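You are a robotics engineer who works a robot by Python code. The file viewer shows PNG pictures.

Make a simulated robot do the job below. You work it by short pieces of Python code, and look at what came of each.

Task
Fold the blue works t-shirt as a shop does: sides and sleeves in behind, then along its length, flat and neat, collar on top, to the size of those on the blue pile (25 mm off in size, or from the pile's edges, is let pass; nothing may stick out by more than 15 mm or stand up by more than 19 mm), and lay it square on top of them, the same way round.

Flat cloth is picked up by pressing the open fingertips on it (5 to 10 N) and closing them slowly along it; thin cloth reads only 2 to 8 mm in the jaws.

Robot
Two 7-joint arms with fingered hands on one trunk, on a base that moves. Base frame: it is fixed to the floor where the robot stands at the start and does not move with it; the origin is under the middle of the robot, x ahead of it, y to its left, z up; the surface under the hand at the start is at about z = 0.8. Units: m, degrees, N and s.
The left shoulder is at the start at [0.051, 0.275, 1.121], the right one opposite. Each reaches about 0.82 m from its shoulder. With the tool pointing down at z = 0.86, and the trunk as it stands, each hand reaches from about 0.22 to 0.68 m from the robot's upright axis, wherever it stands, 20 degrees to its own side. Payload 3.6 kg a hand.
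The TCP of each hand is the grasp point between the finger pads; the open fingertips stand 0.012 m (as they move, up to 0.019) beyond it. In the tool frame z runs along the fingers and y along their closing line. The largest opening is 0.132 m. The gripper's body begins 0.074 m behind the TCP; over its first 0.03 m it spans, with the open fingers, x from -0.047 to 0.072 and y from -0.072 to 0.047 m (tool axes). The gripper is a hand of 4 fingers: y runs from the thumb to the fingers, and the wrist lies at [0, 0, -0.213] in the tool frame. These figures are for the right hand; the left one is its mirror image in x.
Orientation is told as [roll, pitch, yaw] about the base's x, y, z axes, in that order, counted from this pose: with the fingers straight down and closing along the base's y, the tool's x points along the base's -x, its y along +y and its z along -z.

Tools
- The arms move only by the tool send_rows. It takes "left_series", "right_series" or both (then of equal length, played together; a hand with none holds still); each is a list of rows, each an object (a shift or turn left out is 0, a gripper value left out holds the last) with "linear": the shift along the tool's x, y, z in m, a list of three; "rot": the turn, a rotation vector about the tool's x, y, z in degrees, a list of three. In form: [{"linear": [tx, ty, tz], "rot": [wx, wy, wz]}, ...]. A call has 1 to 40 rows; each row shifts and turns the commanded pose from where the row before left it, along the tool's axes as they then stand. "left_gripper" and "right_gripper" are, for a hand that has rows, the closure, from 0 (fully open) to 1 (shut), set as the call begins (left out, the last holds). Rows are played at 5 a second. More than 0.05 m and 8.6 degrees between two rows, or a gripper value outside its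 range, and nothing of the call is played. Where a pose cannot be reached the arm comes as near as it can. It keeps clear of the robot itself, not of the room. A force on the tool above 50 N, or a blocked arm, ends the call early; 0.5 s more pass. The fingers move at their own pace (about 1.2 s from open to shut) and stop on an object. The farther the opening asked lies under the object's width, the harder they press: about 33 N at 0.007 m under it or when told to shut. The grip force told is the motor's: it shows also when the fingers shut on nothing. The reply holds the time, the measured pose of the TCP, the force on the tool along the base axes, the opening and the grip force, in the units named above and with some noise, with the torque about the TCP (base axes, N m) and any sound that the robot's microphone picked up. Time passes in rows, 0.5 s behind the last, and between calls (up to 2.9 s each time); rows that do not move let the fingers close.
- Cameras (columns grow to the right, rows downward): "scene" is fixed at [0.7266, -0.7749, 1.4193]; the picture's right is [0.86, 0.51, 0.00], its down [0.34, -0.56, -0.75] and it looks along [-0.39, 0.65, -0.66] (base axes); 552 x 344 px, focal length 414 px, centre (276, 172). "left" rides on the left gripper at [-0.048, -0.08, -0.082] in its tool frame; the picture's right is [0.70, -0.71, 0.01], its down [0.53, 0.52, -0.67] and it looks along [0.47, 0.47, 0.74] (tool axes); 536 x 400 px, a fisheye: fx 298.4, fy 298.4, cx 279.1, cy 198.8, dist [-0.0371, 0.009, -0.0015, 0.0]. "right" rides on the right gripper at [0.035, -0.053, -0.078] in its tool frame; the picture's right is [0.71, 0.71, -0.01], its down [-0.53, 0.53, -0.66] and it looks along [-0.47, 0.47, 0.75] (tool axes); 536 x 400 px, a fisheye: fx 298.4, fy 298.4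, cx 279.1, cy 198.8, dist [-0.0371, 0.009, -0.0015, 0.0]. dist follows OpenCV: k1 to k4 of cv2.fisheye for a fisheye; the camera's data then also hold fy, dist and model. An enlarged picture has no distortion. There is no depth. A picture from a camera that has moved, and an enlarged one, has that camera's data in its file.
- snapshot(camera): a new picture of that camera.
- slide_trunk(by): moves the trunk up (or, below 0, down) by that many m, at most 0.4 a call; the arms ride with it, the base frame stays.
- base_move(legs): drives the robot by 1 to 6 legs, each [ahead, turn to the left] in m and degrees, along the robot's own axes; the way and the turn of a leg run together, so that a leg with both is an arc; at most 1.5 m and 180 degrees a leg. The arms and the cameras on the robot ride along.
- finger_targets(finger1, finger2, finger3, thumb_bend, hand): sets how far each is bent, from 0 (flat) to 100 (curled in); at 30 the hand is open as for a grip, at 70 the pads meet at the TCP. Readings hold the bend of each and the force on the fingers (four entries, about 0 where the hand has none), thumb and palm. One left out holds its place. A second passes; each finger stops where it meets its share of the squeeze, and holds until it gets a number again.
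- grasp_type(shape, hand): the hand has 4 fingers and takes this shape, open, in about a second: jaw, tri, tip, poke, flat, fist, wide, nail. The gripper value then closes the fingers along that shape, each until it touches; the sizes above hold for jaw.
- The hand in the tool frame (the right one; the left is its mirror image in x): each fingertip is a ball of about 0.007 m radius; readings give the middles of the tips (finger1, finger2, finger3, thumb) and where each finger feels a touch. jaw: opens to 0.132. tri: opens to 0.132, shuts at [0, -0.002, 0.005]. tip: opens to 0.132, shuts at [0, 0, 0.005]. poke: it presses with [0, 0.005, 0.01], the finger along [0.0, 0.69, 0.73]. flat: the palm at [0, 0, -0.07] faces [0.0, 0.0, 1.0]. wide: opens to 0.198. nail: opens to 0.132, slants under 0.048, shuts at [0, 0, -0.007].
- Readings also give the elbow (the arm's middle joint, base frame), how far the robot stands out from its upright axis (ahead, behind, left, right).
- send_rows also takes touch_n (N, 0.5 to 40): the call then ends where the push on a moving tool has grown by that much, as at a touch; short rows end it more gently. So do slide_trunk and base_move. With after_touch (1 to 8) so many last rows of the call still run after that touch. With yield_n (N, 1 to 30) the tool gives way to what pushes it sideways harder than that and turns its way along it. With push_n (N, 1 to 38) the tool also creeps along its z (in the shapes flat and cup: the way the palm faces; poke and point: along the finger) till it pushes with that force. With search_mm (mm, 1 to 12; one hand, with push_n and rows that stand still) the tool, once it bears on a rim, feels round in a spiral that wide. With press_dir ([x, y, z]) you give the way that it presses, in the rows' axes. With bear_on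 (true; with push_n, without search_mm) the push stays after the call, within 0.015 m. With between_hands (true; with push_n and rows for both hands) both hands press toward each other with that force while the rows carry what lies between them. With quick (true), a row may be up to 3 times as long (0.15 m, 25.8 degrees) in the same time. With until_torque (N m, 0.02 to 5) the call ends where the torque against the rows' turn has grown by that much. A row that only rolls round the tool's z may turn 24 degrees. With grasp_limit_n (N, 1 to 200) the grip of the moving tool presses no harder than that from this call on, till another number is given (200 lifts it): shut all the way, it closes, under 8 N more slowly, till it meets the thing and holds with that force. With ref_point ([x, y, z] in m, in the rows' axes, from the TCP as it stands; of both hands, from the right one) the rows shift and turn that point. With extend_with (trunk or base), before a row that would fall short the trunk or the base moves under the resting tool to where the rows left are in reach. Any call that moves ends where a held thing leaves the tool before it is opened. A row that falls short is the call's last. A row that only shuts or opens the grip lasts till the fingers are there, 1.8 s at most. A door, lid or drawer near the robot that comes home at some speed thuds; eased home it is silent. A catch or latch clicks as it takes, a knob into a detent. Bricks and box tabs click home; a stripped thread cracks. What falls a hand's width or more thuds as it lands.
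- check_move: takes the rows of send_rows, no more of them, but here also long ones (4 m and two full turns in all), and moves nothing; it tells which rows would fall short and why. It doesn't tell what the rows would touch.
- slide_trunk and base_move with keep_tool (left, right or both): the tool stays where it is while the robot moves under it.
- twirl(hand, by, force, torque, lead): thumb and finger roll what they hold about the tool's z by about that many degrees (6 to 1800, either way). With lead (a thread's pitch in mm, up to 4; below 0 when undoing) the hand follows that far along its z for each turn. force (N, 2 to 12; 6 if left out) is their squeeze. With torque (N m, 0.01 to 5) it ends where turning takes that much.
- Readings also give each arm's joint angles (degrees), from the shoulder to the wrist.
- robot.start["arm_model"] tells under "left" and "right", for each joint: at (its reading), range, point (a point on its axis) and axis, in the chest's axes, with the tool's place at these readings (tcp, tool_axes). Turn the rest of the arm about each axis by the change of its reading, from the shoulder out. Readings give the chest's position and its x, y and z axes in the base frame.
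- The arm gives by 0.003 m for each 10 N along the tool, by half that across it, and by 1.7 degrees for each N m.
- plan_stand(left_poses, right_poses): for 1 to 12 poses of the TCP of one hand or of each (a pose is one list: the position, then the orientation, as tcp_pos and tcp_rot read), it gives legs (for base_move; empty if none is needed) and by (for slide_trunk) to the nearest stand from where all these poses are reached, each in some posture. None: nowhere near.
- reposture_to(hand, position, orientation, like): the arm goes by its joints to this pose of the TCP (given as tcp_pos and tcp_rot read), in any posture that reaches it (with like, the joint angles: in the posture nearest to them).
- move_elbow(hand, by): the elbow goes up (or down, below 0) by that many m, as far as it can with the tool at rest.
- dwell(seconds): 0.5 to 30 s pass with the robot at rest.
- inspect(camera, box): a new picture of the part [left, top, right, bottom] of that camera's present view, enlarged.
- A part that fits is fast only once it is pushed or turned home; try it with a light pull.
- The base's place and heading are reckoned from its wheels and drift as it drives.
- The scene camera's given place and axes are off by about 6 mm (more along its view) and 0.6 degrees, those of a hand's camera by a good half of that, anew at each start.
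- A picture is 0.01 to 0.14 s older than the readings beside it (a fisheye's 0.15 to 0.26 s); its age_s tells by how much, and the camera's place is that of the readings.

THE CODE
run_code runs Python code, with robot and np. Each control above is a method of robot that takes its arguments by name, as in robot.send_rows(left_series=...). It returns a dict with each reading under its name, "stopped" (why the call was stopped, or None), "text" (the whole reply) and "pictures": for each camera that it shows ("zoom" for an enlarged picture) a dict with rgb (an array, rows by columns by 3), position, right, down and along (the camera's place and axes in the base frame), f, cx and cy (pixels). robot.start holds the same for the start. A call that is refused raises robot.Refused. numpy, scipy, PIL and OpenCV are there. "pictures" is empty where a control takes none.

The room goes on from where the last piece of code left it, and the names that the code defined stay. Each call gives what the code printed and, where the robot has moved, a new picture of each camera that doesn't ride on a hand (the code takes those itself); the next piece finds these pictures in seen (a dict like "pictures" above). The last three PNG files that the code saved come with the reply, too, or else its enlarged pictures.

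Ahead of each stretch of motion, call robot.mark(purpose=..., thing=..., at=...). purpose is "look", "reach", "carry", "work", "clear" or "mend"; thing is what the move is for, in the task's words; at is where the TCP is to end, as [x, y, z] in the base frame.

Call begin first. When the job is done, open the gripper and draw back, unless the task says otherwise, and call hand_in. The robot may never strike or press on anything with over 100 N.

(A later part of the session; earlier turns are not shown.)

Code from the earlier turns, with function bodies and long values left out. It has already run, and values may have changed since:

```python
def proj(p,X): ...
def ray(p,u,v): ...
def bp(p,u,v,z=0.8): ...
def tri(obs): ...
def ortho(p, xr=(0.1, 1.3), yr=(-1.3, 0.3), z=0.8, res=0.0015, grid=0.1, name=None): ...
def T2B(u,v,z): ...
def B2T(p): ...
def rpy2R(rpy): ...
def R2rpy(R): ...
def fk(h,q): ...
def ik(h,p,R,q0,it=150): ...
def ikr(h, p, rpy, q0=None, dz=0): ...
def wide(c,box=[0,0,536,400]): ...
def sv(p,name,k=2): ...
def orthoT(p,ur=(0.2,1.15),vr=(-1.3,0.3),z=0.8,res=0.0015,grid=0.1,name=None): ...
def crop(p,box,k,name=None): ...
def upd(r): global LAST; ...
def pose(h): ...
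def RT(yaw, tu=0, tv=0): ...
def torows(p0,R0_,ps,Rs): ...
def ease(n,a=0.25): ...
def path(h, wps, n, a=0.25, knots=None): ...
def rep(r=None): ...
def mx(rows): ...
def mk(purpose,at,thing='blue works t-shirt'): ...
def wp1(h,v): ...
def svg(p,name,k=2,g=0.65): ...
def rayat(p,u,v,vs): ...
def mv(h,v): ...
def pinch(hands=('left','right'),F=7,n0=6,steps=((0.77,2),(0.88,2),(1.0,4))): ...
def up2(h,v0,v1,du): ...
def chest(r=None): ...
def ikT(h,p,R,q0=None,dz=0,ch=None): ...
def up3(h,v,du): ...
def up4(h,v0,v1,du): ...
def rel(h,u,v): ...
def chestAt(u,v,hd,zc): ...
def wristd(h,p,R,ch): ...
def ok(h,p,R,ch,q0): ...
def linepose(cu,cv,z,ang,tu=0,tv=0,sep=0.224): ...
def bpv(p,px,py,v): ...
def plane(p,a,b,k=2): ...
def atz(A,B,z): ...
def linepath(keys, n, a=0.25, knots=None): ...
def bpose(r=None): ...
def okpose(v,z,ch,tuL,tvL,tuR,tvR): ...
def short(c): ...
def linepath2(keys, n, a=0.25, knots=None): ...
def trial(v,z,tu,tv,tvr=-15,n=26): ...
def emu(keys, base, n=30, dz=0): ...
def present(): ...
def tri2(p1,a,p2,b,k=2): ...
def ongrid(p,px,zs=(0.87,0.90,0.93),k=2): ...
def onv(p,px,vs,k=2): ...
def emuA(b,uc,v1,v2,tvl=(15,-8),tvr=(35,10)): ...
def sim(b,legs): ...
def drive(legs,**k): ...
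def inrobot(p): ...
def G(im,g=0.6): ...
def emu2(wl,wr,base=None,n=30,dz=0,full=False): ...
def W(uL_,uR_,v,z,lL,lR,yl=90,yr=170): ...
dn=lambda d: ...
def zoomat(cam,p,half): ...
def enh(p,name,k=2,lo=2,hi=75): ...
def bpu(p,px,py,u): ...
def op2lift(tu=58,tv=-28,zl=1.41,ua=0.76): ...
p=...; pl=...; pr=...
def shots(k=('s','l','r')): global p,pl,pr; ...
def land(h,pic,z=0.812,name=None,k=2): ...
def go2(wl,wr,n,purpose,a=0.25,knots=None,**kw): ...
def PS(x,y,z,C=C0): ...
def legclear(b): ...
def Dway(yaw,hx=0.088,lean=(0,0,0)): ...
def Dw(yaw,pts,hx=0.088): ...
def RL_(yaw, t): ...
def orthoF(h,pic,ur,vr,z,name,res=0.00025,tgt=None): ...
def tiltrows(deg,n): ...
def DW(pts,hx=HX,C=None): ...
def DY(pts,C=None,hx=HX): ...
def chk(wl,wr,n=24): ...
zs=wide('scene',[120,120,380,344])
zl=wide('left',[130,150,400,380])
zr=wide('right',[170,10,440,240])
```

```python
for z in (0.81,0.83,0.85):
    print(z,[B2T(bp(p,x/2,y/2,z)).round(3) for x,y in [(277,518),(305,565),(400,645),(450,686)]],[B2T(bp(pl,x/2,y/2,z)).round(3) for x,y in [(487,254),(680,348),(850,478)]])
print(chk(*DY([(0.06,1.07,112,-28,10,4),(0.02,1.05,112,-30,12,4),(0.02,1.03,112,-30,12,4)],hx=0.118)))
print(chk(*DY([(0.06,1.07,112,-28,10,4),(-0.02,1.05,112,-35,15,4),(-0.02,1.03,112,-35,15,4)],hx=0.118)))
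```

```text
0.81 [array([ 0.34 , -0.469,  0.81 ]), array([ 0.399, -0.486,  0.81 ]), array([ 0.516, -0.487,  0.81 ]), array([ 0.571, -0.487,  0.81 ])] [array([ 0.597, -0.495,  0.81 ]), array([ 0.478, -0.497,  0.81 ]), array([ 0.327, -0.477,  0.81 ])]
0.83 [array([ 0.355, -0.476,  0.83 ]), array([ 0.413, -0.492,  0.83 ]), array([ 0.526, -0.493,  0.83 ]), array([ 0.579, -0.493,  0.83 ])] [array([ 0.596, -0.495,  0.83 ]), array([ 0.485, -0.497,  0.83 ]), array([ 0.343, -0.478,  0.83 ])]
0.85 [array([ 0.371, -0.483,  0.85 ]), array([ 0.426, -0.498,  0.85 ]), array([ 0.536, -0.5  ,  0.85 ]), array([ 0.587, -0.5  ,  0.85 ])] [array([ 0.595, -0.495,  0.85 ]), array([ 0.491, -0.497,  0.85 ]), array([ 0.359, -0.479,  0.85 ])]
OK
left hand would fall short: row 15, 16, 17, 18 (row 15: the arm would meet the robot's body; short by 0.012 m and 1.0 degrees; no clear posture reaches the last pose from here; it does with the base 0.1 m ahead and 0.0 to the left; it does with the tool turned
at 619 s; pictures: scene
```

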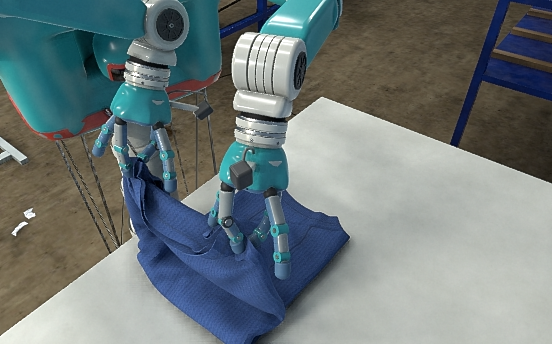

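```python
go2(*DY([(0.06,1.07,108,-28,10,4),(0.025,1.07,112,-30,12,4)],hx=0.119),10,'mend');shots()
```

```text
10 [(0.016, 2.0), (0.017, 1.6)] OK
t 621.1 stopped None
left [ 0.5845 -0.5126  1.0692] rot [-22.0, -23.5, -31.8] F [-1.  -0.8  0.1] open 0.0015 grip 33.4 q [104.   2. -70.  31. -82.  64. -57.]
right [ 0.3475 -0.497   1.0729] rot [29.9, -5.1, -171.9] F [ 0.9  0.  -0.1] open 0.0019 grip 33.1 q [121.  46. -97. 120. -74.  96. -30.]
at 622 s; pictures: scene, s.png, l.png, r.png
```

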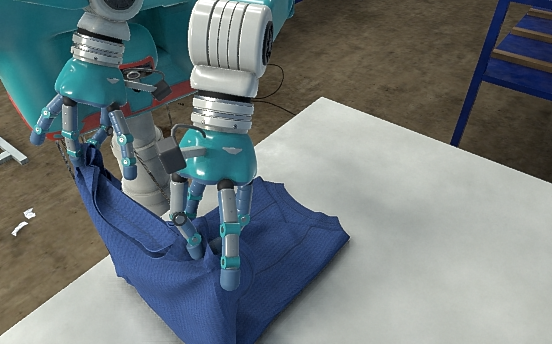

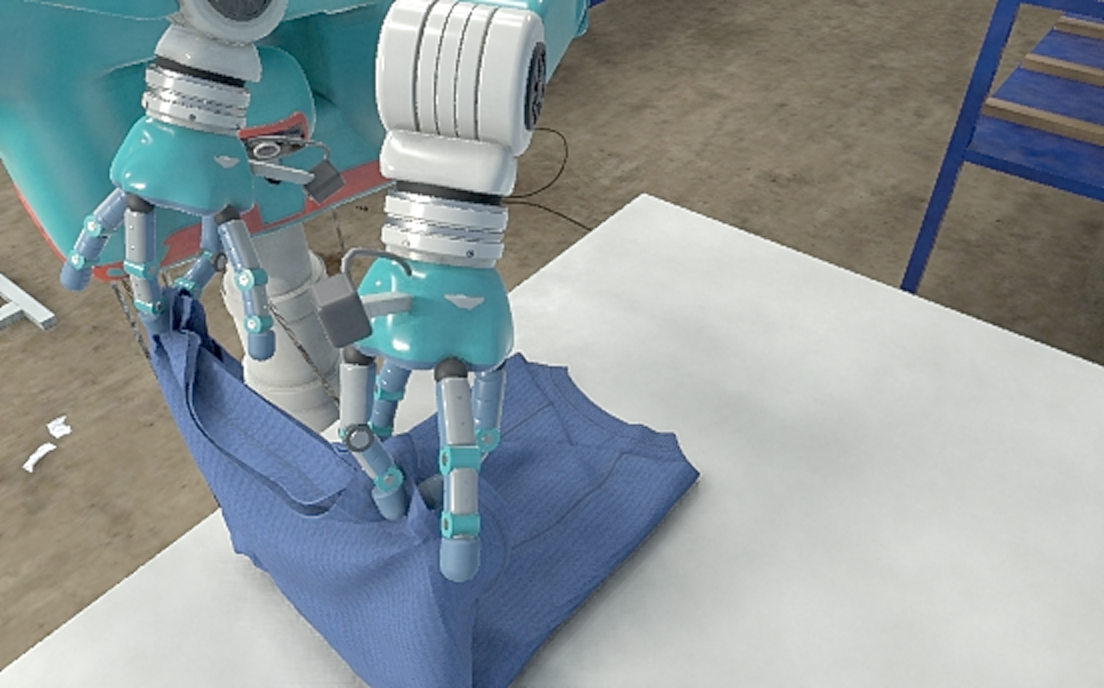

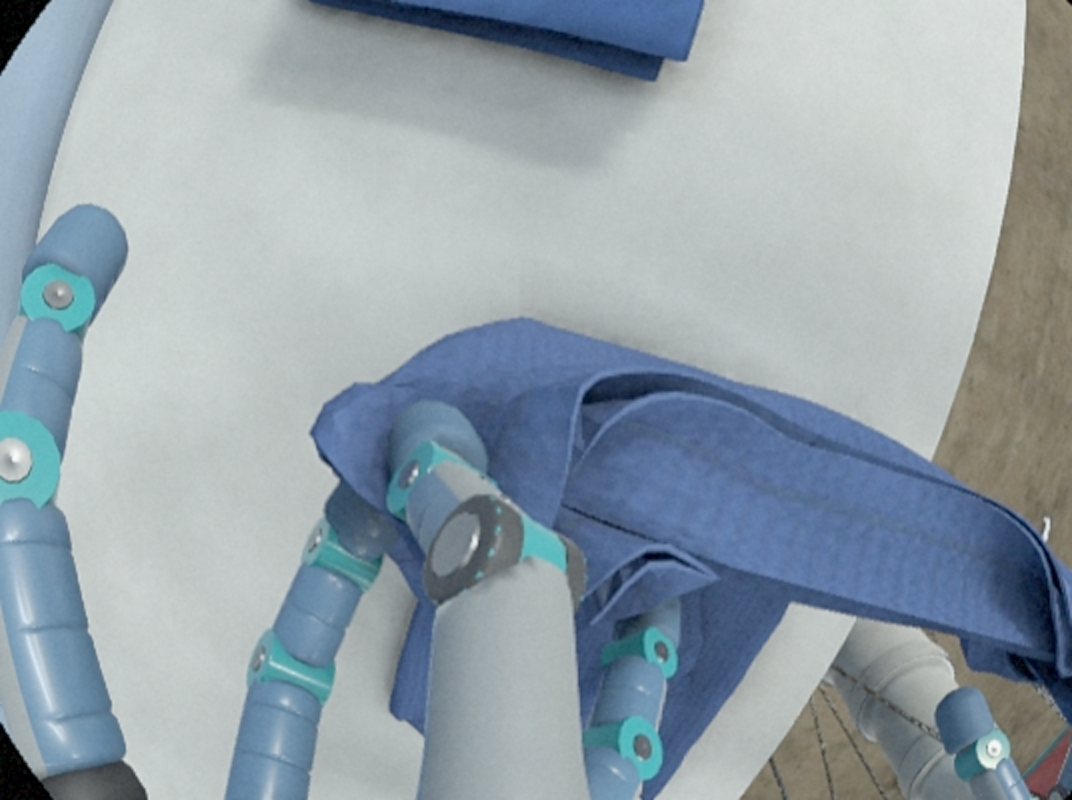

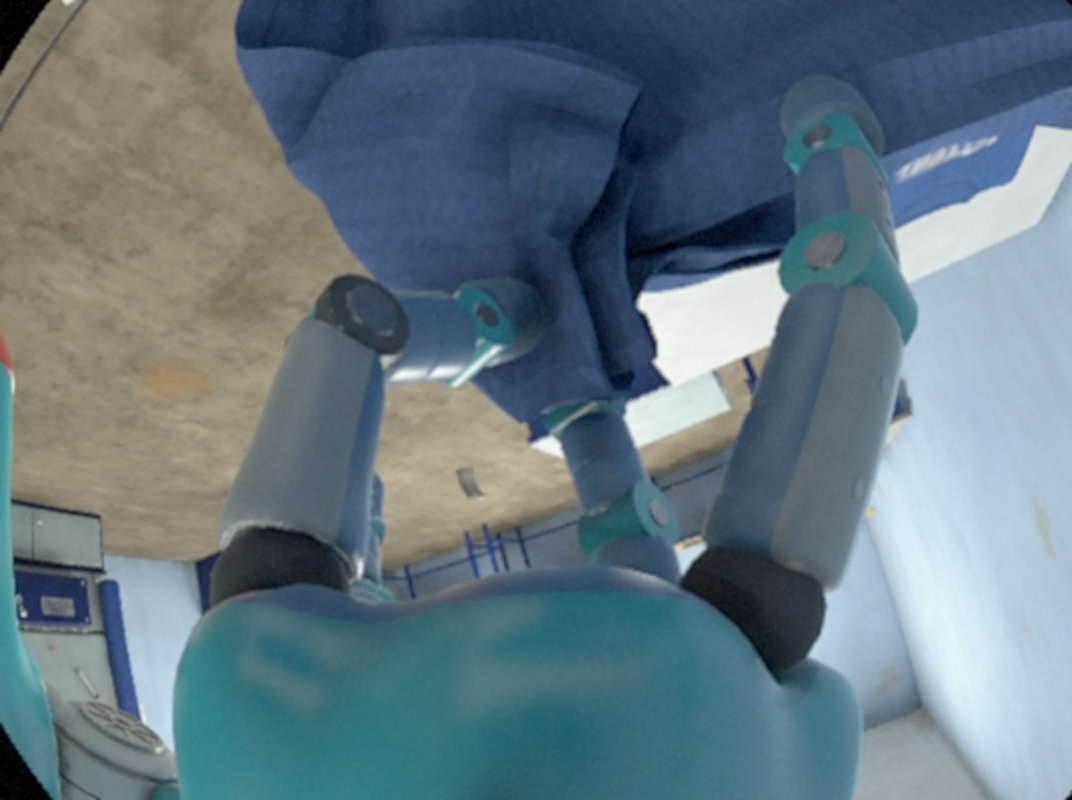

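```python
go2(*DY([(0.025,1.045,124,-30,12,4),(0.03,1.02,132,-30,12,4)],hx=0.116),10,'work');shots()
```

```text
10 [(0.007, 3.2), (0.007, 3.3)] OK
t 624.3 stopped None
left [ 0.5821 -0.5075  1.0202] rot [-12.8, -30.0, -53.1] F [-0.5 -0.9 -0.2] open 0.0015 grip 32.6 q [ 98.   5. -73.  40. -86.  59. -73.]
right [ 0.35   -0.4917  1.0251] rot [26.9, -14.6, -153.5] F [ 0.7 -0.4  0. ] open 0.0019 grip 33.1 q [116.  42. -99. 121. -79.  93. -45.]
at 625 s; pictures: scene, s.png, l.png, r.png
```

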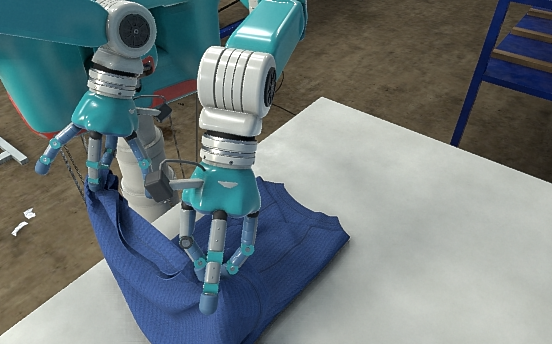

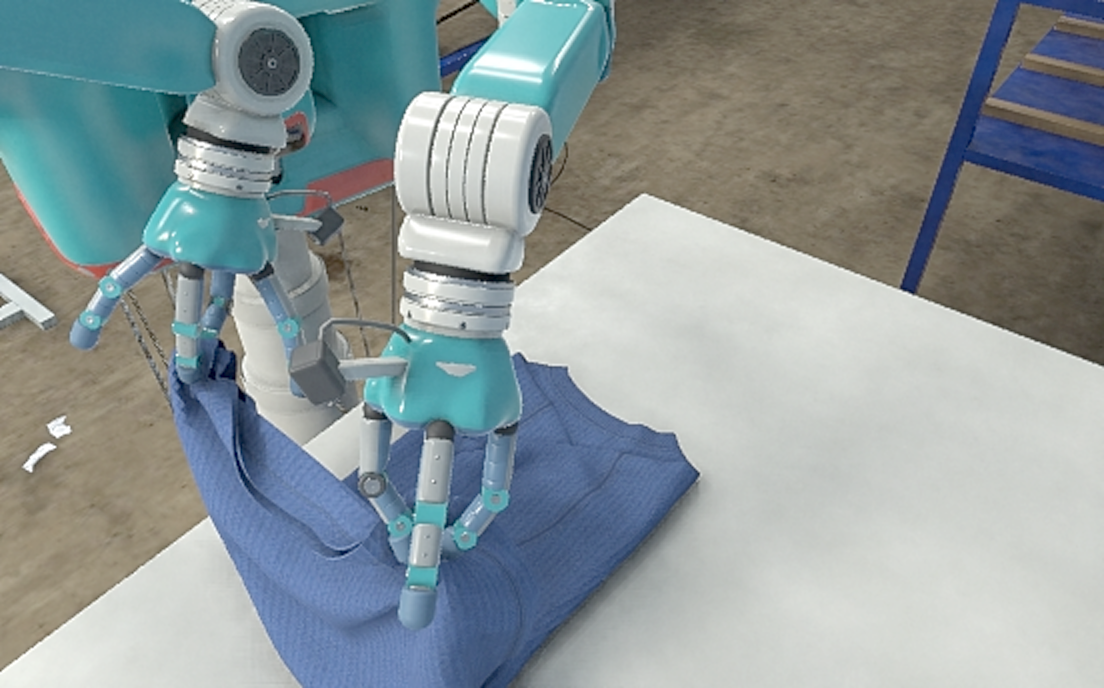

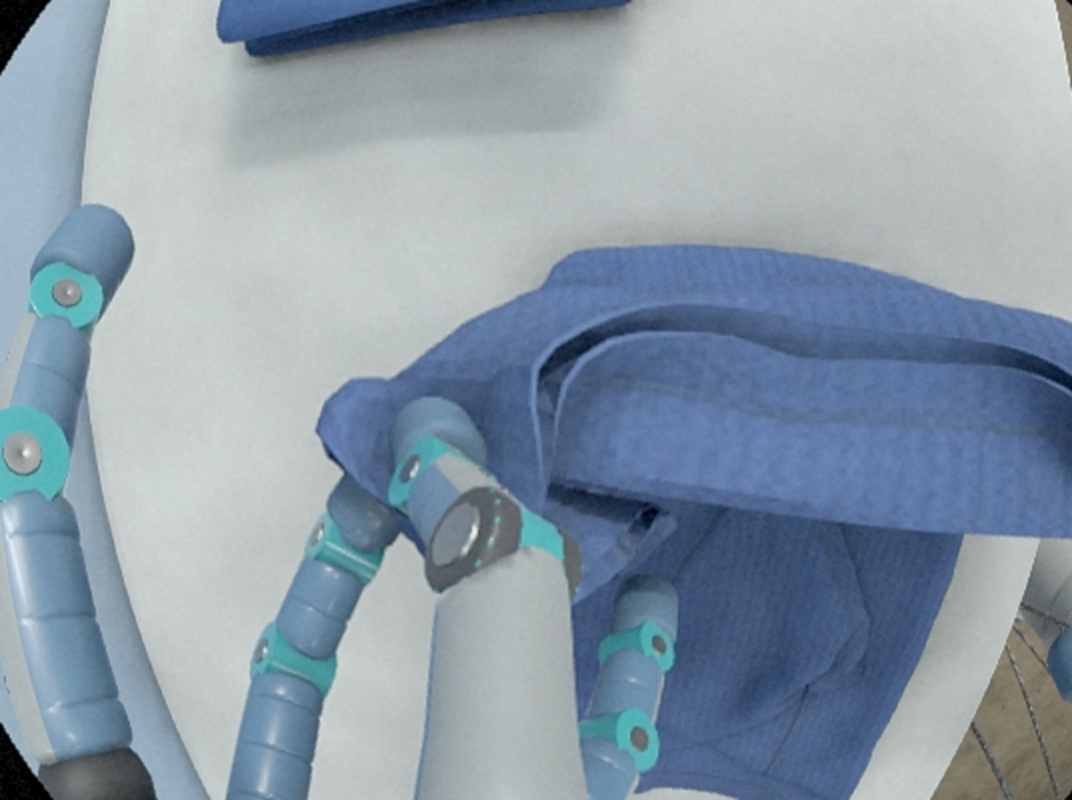

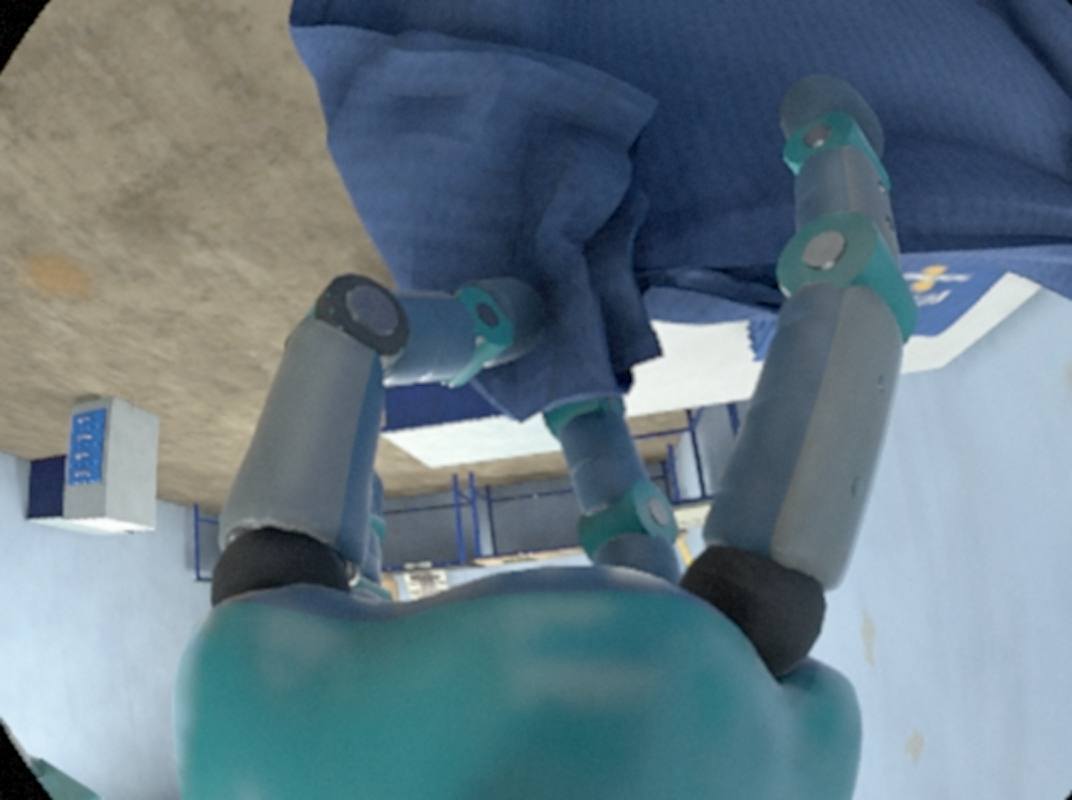

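```python
print([B2T(bp(pl,x/2,y/2,0.83)).round(3) for x,y in [(570,254),(700,243),(880,265)]])
go2(*DY([(0.07,1.015,150,-25,10,2),(0.125,0.995,172,-16,6,0)],hx=0.120),12,'work');shots()
```

```text
[array([ 0.589, -0.559,  0.83 ]), array([ 0.524, -0.565,  0.83 ]), array([ 0.431, -0.559,  0.83 ])]
12 [(0.011, 4.9), (0.011, 5.3)] OK
t 628.3 stopped None
left [ 0.5913 -0.4148  0.994 ] rot [5.1, -16.6, -95.0] F [-0.9 -0.7 -0.4] open 0.0015 grip 33.3 q [  96.   14.  -76.   48.  -84.   73. -111.]
right [ 0.3535 -0.3967  0.999 ] rot [3.8, -15.4, -109.9] F [ 1.1 -0.5  0.1] open 0.0019 grip 33.0 q [108.  34. -89. 113. -77.  88. -83.]
at 629 s; pictures: scene, s.png, l.png, r.png
```

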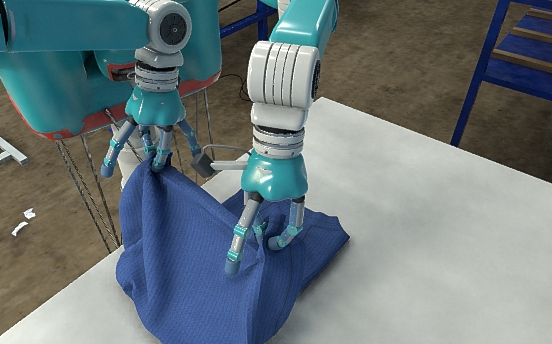

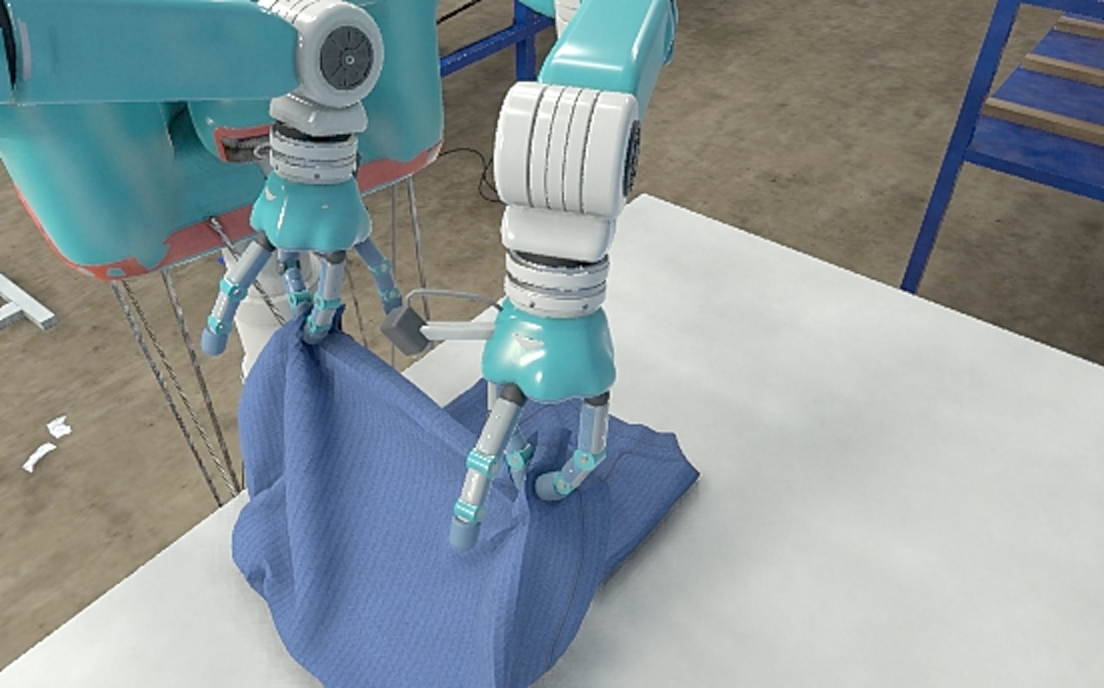

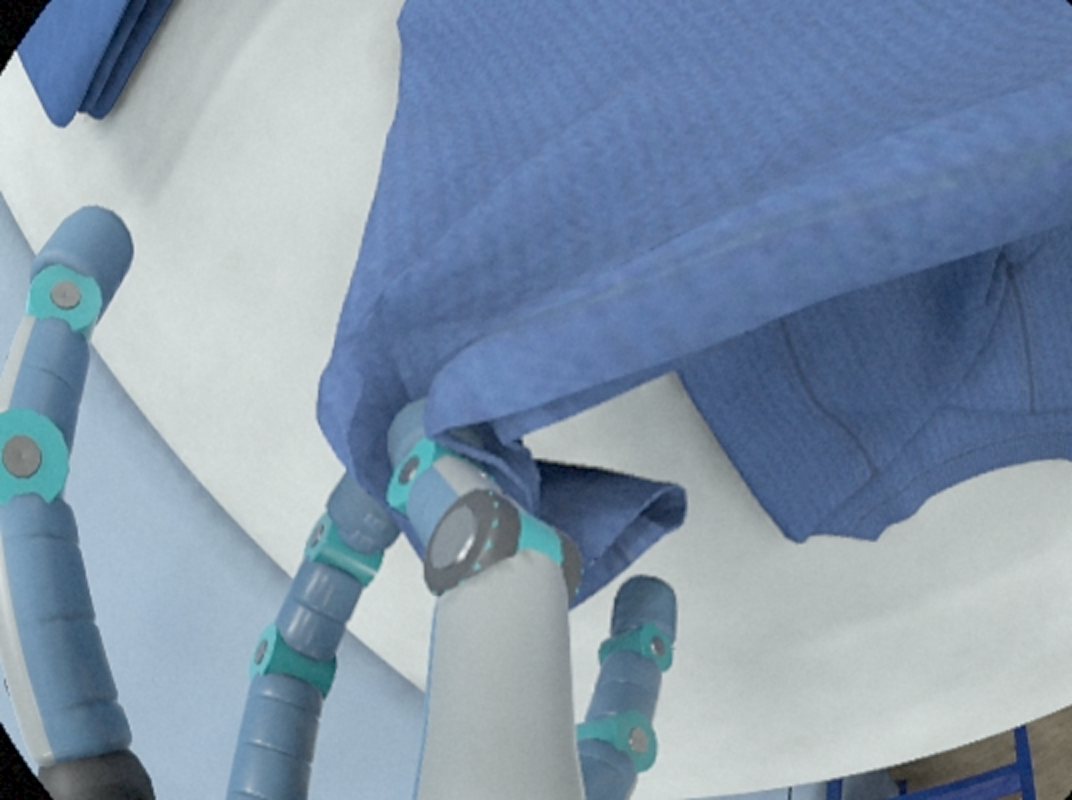

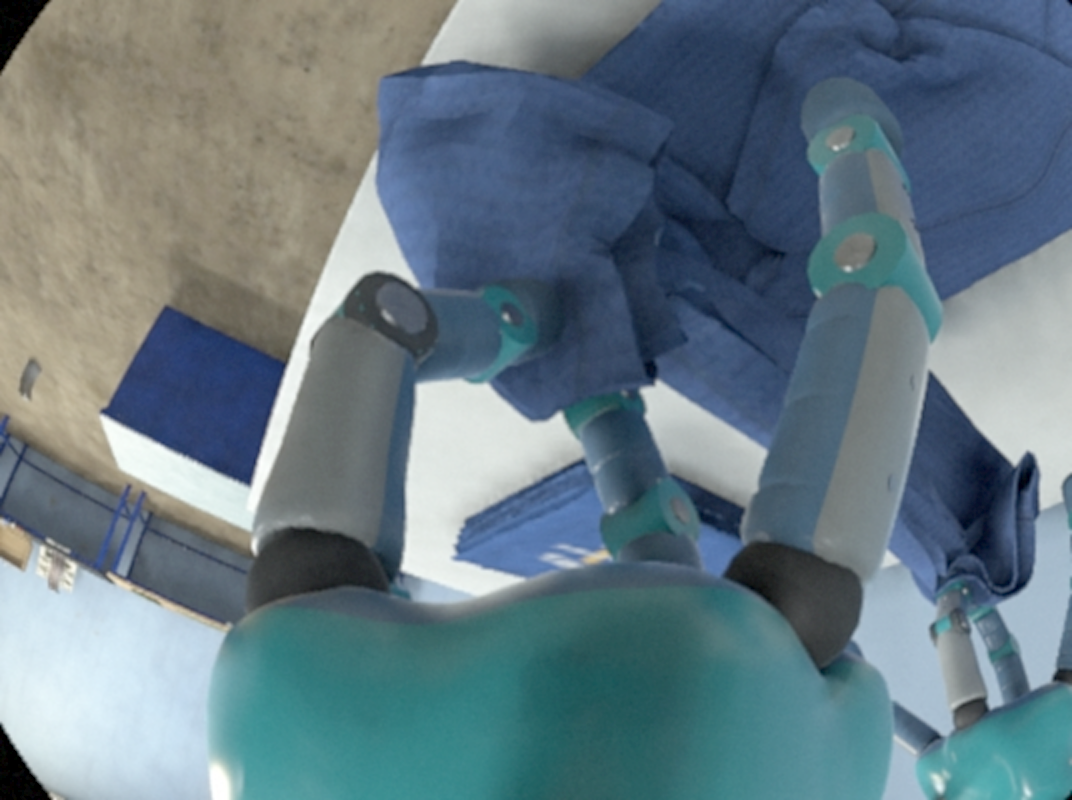

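```python
zs=wide('scene',[100,130,370,344]);svg(zs,'zs.png',k=2)
zl=wide('left');svg(zl,'zl.png',k=2)
zr=wide('right');svg(zr,'zr.png',k=2)
```

```text
at 629 s; pictures: zs.png, zl.png, zr.png
```

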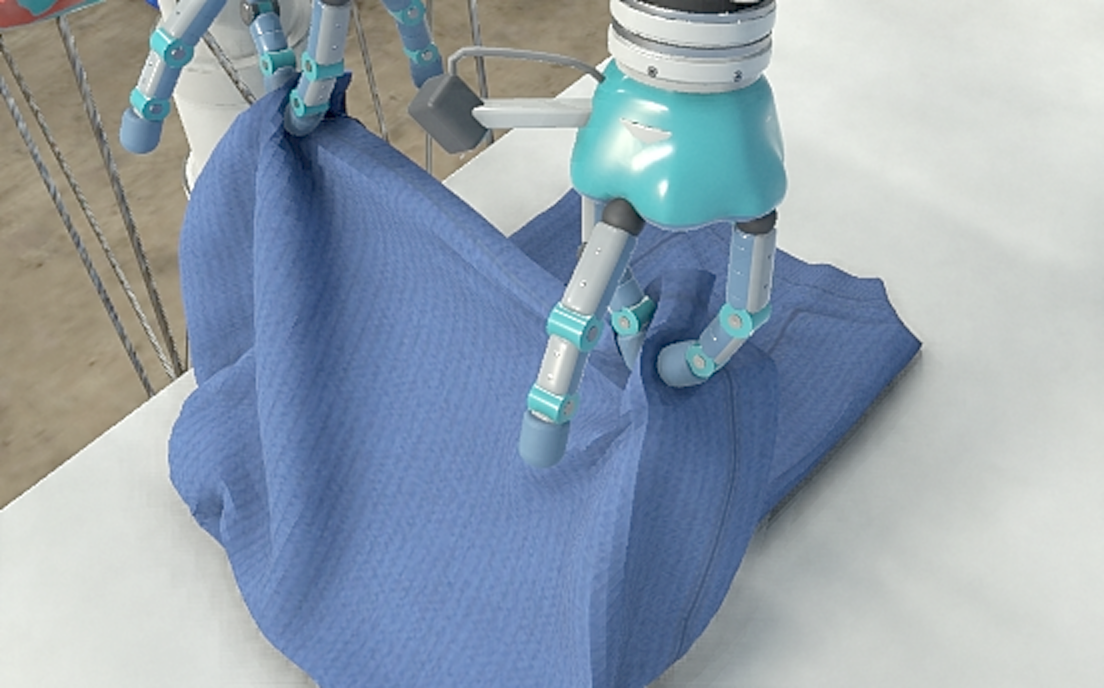

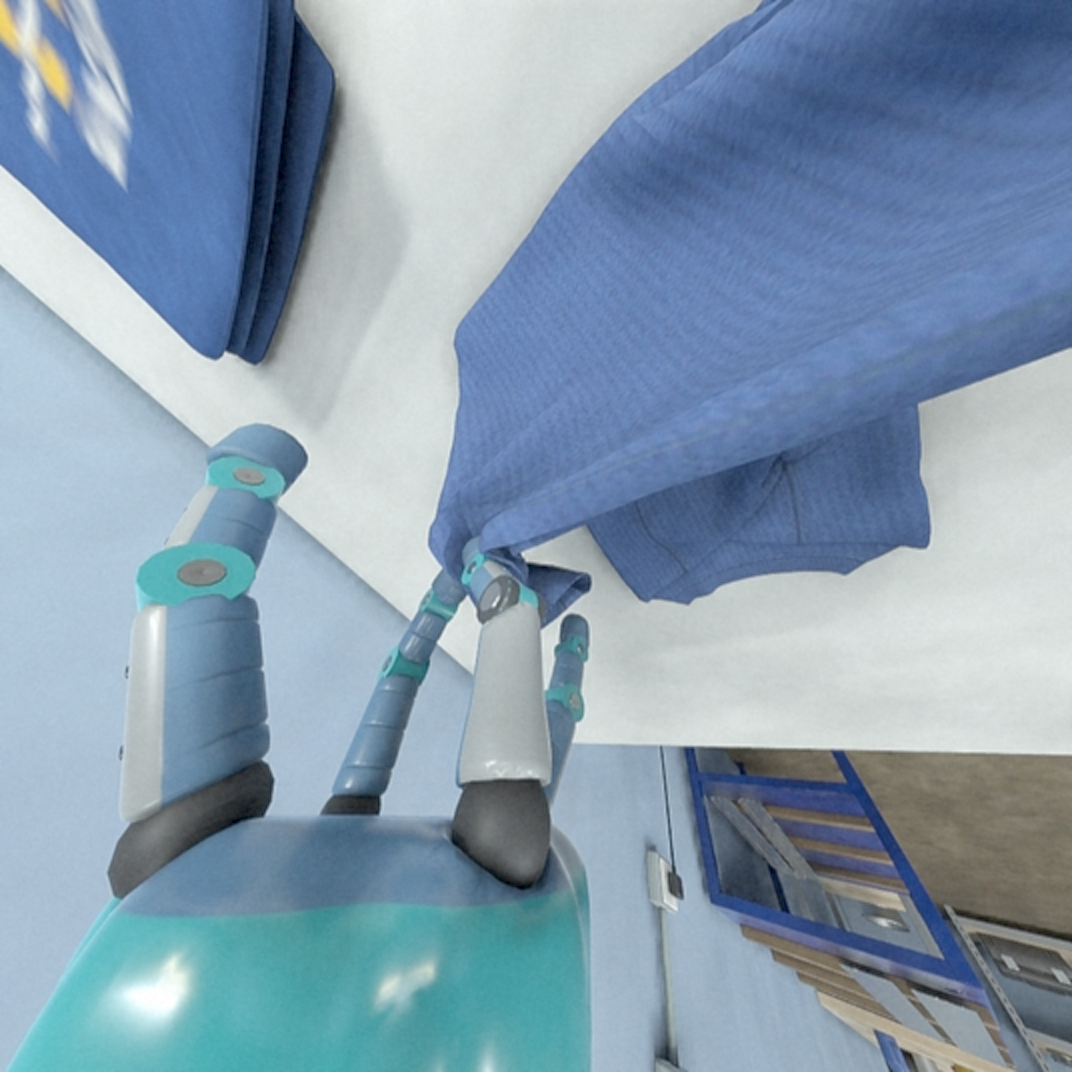

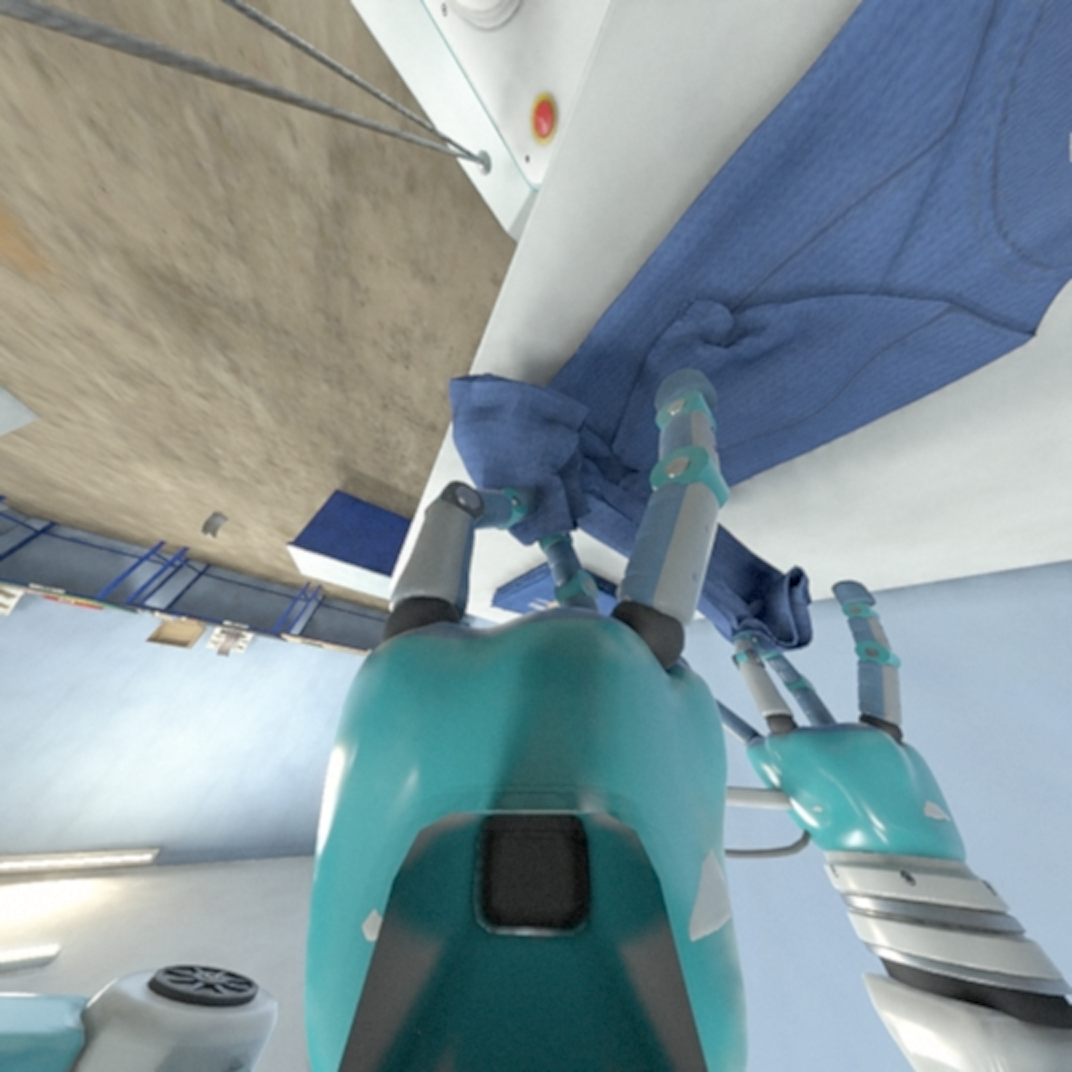

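```python
def along(pic,x,y,ds):
    o=np.array(pic['position']);d=ray(pic,x/2,y/2);d=d/np.linalg.norm(d)
    return [B2T(o+d*s).round(3) for s in ds]
print('rcam',B2T(np.array(pr['position'])).round(3),'lcam',B2T(np.array(pl['position'])).round(3))
for nm,xy in (('flapcorner',(670,120)),('bulge',(380,80)),('bulge2',(470,63)),('corner',(535,418))):
    print(nm,along(pr,*xy,(0.10,0.13,0.15,0.17,0.19)))
for xy in [(585,520),(578,590),(565,640),(607,490),(607,560),(575,655),(530,520),(520,600),(495,680)]:
    print(xy,[np.round(bpu(p,xy[0]/2,xy[1]/2,uu),3) for uu in (0.59,0.62)])
for xy in [(240,400),(245,490),(233,545),(250,585),(290,380),(290,560),(285,650)]:
    print(xy,[np.round(bpu(p,xy[0]/2,xy[1]/2,uu),3) for uu in (0.32,0.35)])
```

```text
rcam [ 0.313 -0.303  1.075] lcam [ 0.5   -0.441  1.074]
flapcorner [array([ 0.343, -0.34 ,  0.988]), array([ 0.352, -0.351,  0.961]), array([ 0.358, -0.358,  0.944]), array([ 0.364, -0.366,  0.926]), array([ 0.37 , -0.373,  0.908])]
bulge [array([ 0.299, -0.357,  0.993]), array([ 0.295, -0.374,  0.968]), array([ 0.293, -0.385,  0.951]), array([ 0.29 , -0.396,  0.935]), array([ 0.287, -0.407,  0.918])]
bulge2 [array([ 0.311, -0.35 ,  0.987]), array([ 0.31 , -0.364,  0.961]), array([ 0.31 , -0.374,  0.943]), array([ 0.31 , -0.383,  0.926]), array([ 0.309, -0.393,  0.908])]
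corner [array([ 0.348, -0.381,  1.023]), array([ 0.359, -0.404,  1.008]), array([ 0.366, -0.419,  0.997]), array([ 0.373, -0.435,  0.987]), array([ 0.38 , -0.451,  0.977])]
(585, 520) [array([ 0.59 , -0.344,  0.881]), array([ 0.62 , -0.388,  0.952])]
(578, 590) [array([ 0.59 , -0.35 ,  0.789]), array([ 0.62 , -0.393,  0.872])]
(565, 640) [array([ 0.59 , -0.367,  0.73 ]), array([ 0.62 , -0.408,  0.821])]
(607, 490) [array([ 0.59 , -0.314,  0.889]), array([ 0.62 , -0.362,  0.959])]
(607, 560) [array([ 0.59 , -0.306,  0.782]), array([ 0.62 , -0.355,  0.866])]
(575, 655) [array([ 0.59 , -0.351,  0.679]), array([ 0.62 , -0.394,  0.776])]
(530, 520) [array([ 0.59 , -0.411,  0.952]), array([ 0.62 , -0.446,  1.013])]
(520, 600) [array([ 0.59 , -0.425,  0.869]), array([ 0.62 , -0.458,  0.941])]
(495, 680) [array([ 0.59 , -0.458,  0.798]), array([ 0.62 , -0.487,  0.88 ])]
(240, 400) [array([ 0.32 , -0.457,  0.938]), array([ 0.35 , -0.47 ,  0.967])]
(245, 490) [array([ 0.32 , -0.479,  0.844]), array([ 0.35 , -0.491,  0.879])]
(233, 545) [array([ 0.32 , -0.507,  0.794]), array([ 0.35 , -0.517,  0.831])]
(250, 585) [array([ 0.32 , -0.507,  0.73 ]), array([ 0.35 , -0.517,  0.771])]
(290, 380) [array([ 0.32 , -0.409,  0.925]), array([ 0.35 , -0.425,  0.955])]
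(290, 560) [array([ 0.32 , -0.462,  0.719]), array([ 0.35 , -0.475,  0.761])]
(285, 650) [array([ 0.32 , -0.5  ,  0.599]), array([ 0.35 , -0.511,  0.648])]
at 629 s; pictures: none, as the robot has not moved
```

```python
go2(*DY([(0.10,1.015,130,-20,6,0),(0.085,1.03,75,-24,4,2),(0.08,1.04,20,-28,4,4)],hx=0.109),24,'mend');shots()
```

```text
40 [(0.002, 10.2), (0.002, 10.5)] OK
Traceback (most recent call last):
  File "code231", line 1, in <module>
    go2(*DY([(0.10,1.015,130,-20,6,0),(0.085,1.03,75,-24,4,2),(0.08,1.04,20,-28,4,4)],hx=0.109),24,'mend');shots()
    ~~~^^^^^^^^^^^^^^^^^^^^^^^^^^^^^^^^^^^^^^^^^^^^^^^^^^^^^^^^^^^^^^^^^^^^^^^^^^^^^^^^^^^^^^^^^^^^^^^^^^^
  File "code189", line 13, in go2
    upd(robot.send_rows(**ser,**kw));rep();return True
        ~~~~~~~~~~~~~~~^^^^^^^^^^^^
Refused: row 31 steps farther than a row can; nothing moved
at 629 s; pictures: scene
```

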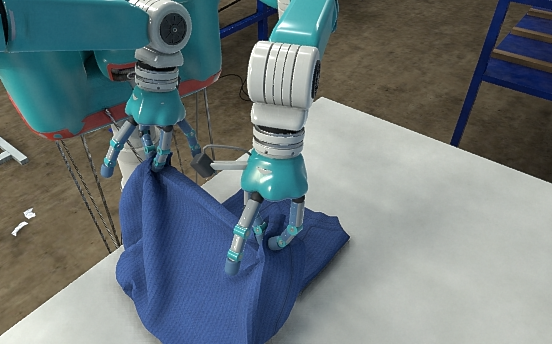

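```python
go2(*DY([(0.10,1.015,125,-20,6,0),(0.085,1.03,72,-24,4,2),(0.08,1.04,20,-28,4,4)],hx=0.109),26,'mend',knots=np.linspace(0,1,4));shots()
```

```text
26 [(0.005, 8.3), (0.005, 8.3)] OK
t 634.8 stopped None
left [ 0.5788 -0.457   1.0405] rot [-15.1, 23.7, 54.9] F [ 0.1 -0.4  0.1] open 0.0015 grip 33.5 q [ 99.  14. -74.  47. -75.  66.  40.]
right [ 0.3606 -0.4421  1.0435] rot [5.1, 27.7, 99.4] F [ 0.5 -0.2 -0.2] open 0.0019 grip 32.4 q [ 129.   34. -107.  113.  -67.   83.   62.]
at 635 s; pictures: scene, s.png, l.png, r.png
```

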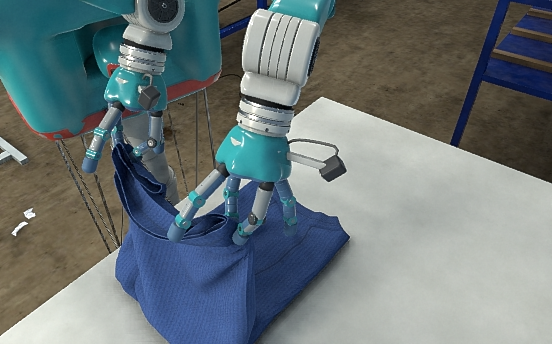

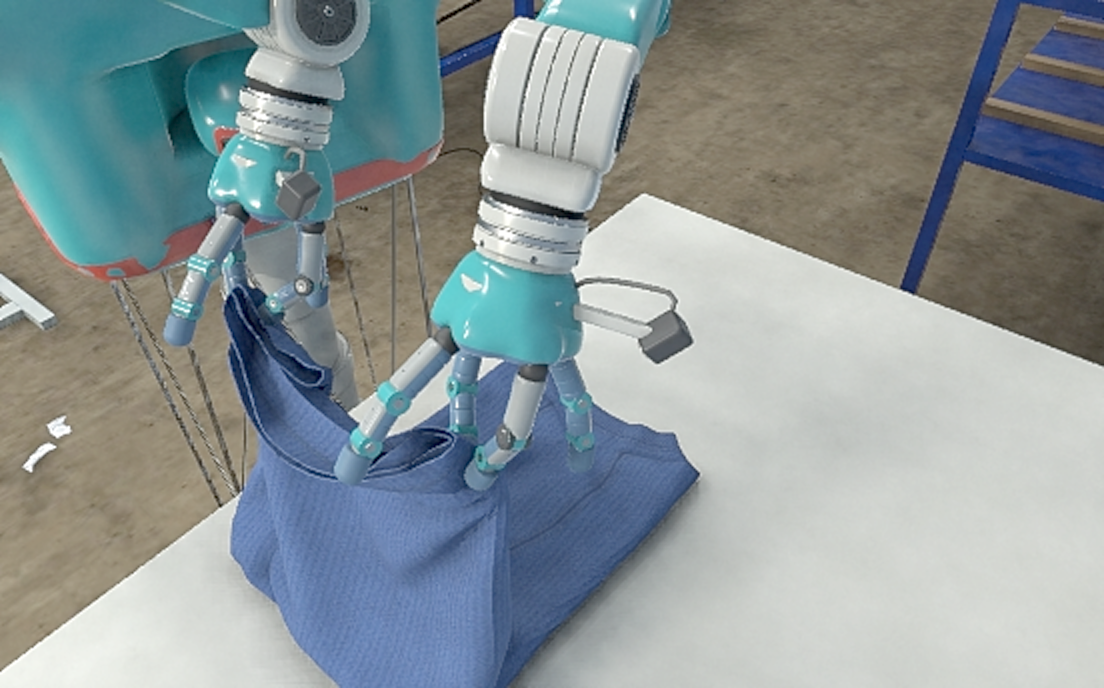

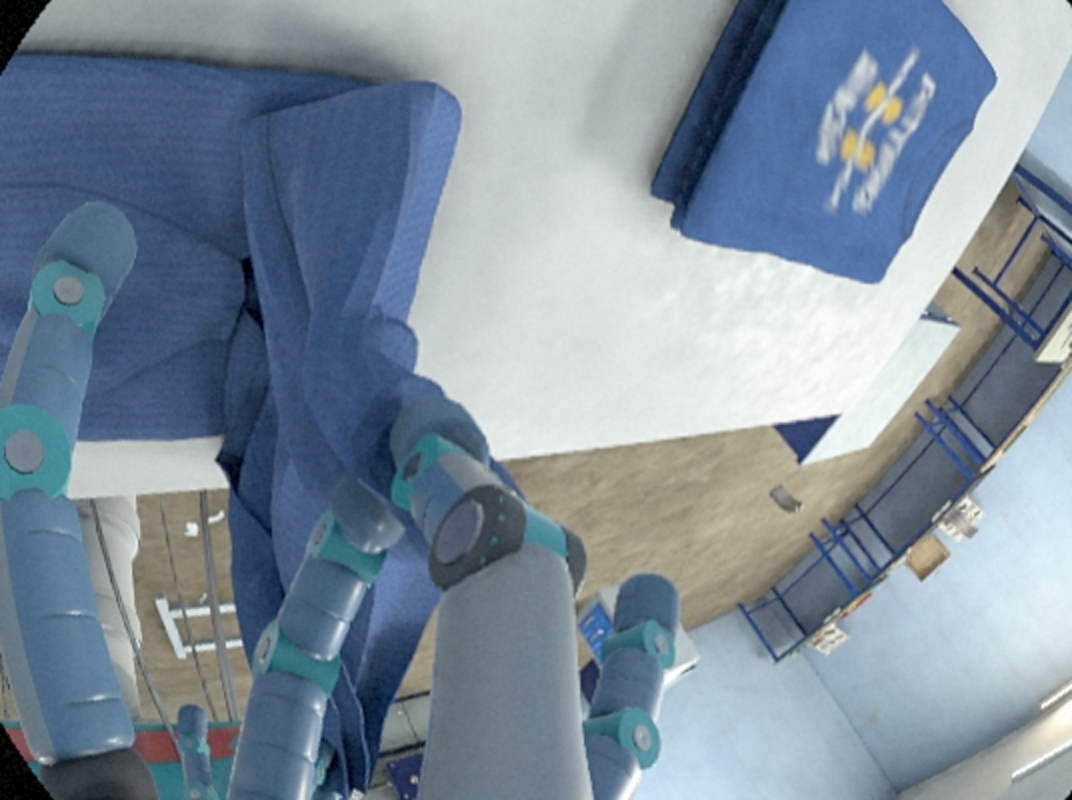

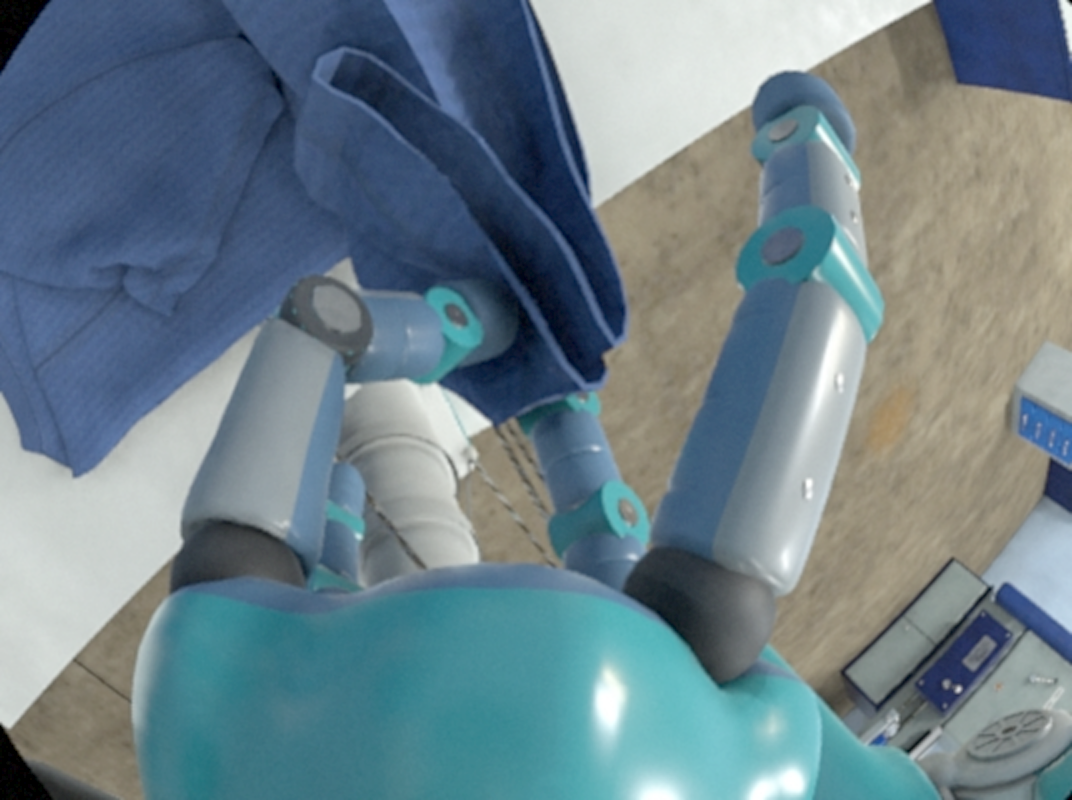

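```python
print([B2T(bp(pl,x/2,y/2,0.825)).round(3) for x,y in [(455,100),(415,300)]],B2T(bp(p,235/2,555/2,0.825)).round(3))
go2(*DY([(0.14,0.99,20,-28,4,4),(0.21,0.93,22,-28,4,2)],hx=0.119),14,'work');shots()
```

```text
[array([ 0.602, -0.533,  0.825]), array([ 0.474, -0.544,  0.825])] [ 0.355 -0.52   0.825]
14 [(0.016, 0.4), (0.016, 0.6)] OK
t 638.6 stopped None
left [ 0.5977 -0.3282  0.9293] rot [-16.9, 22.5, 52.2] F [-0.4 -0.1  0.4] open 0.0015 grip 32.6 q [ 84.  35. -80.  75. -82.  54.  39.]
right [ 0.3605 -0.3111  0.9344] rot [6.7, 27.2, 101.4] F [ 0.3 -0.3 -0.1] open 0.0023 grip 33.5 q [114.   6. -99.  93. -75.  87.  71.]
at 640 s; pictures: scene, s.png, l.png, r.png
```

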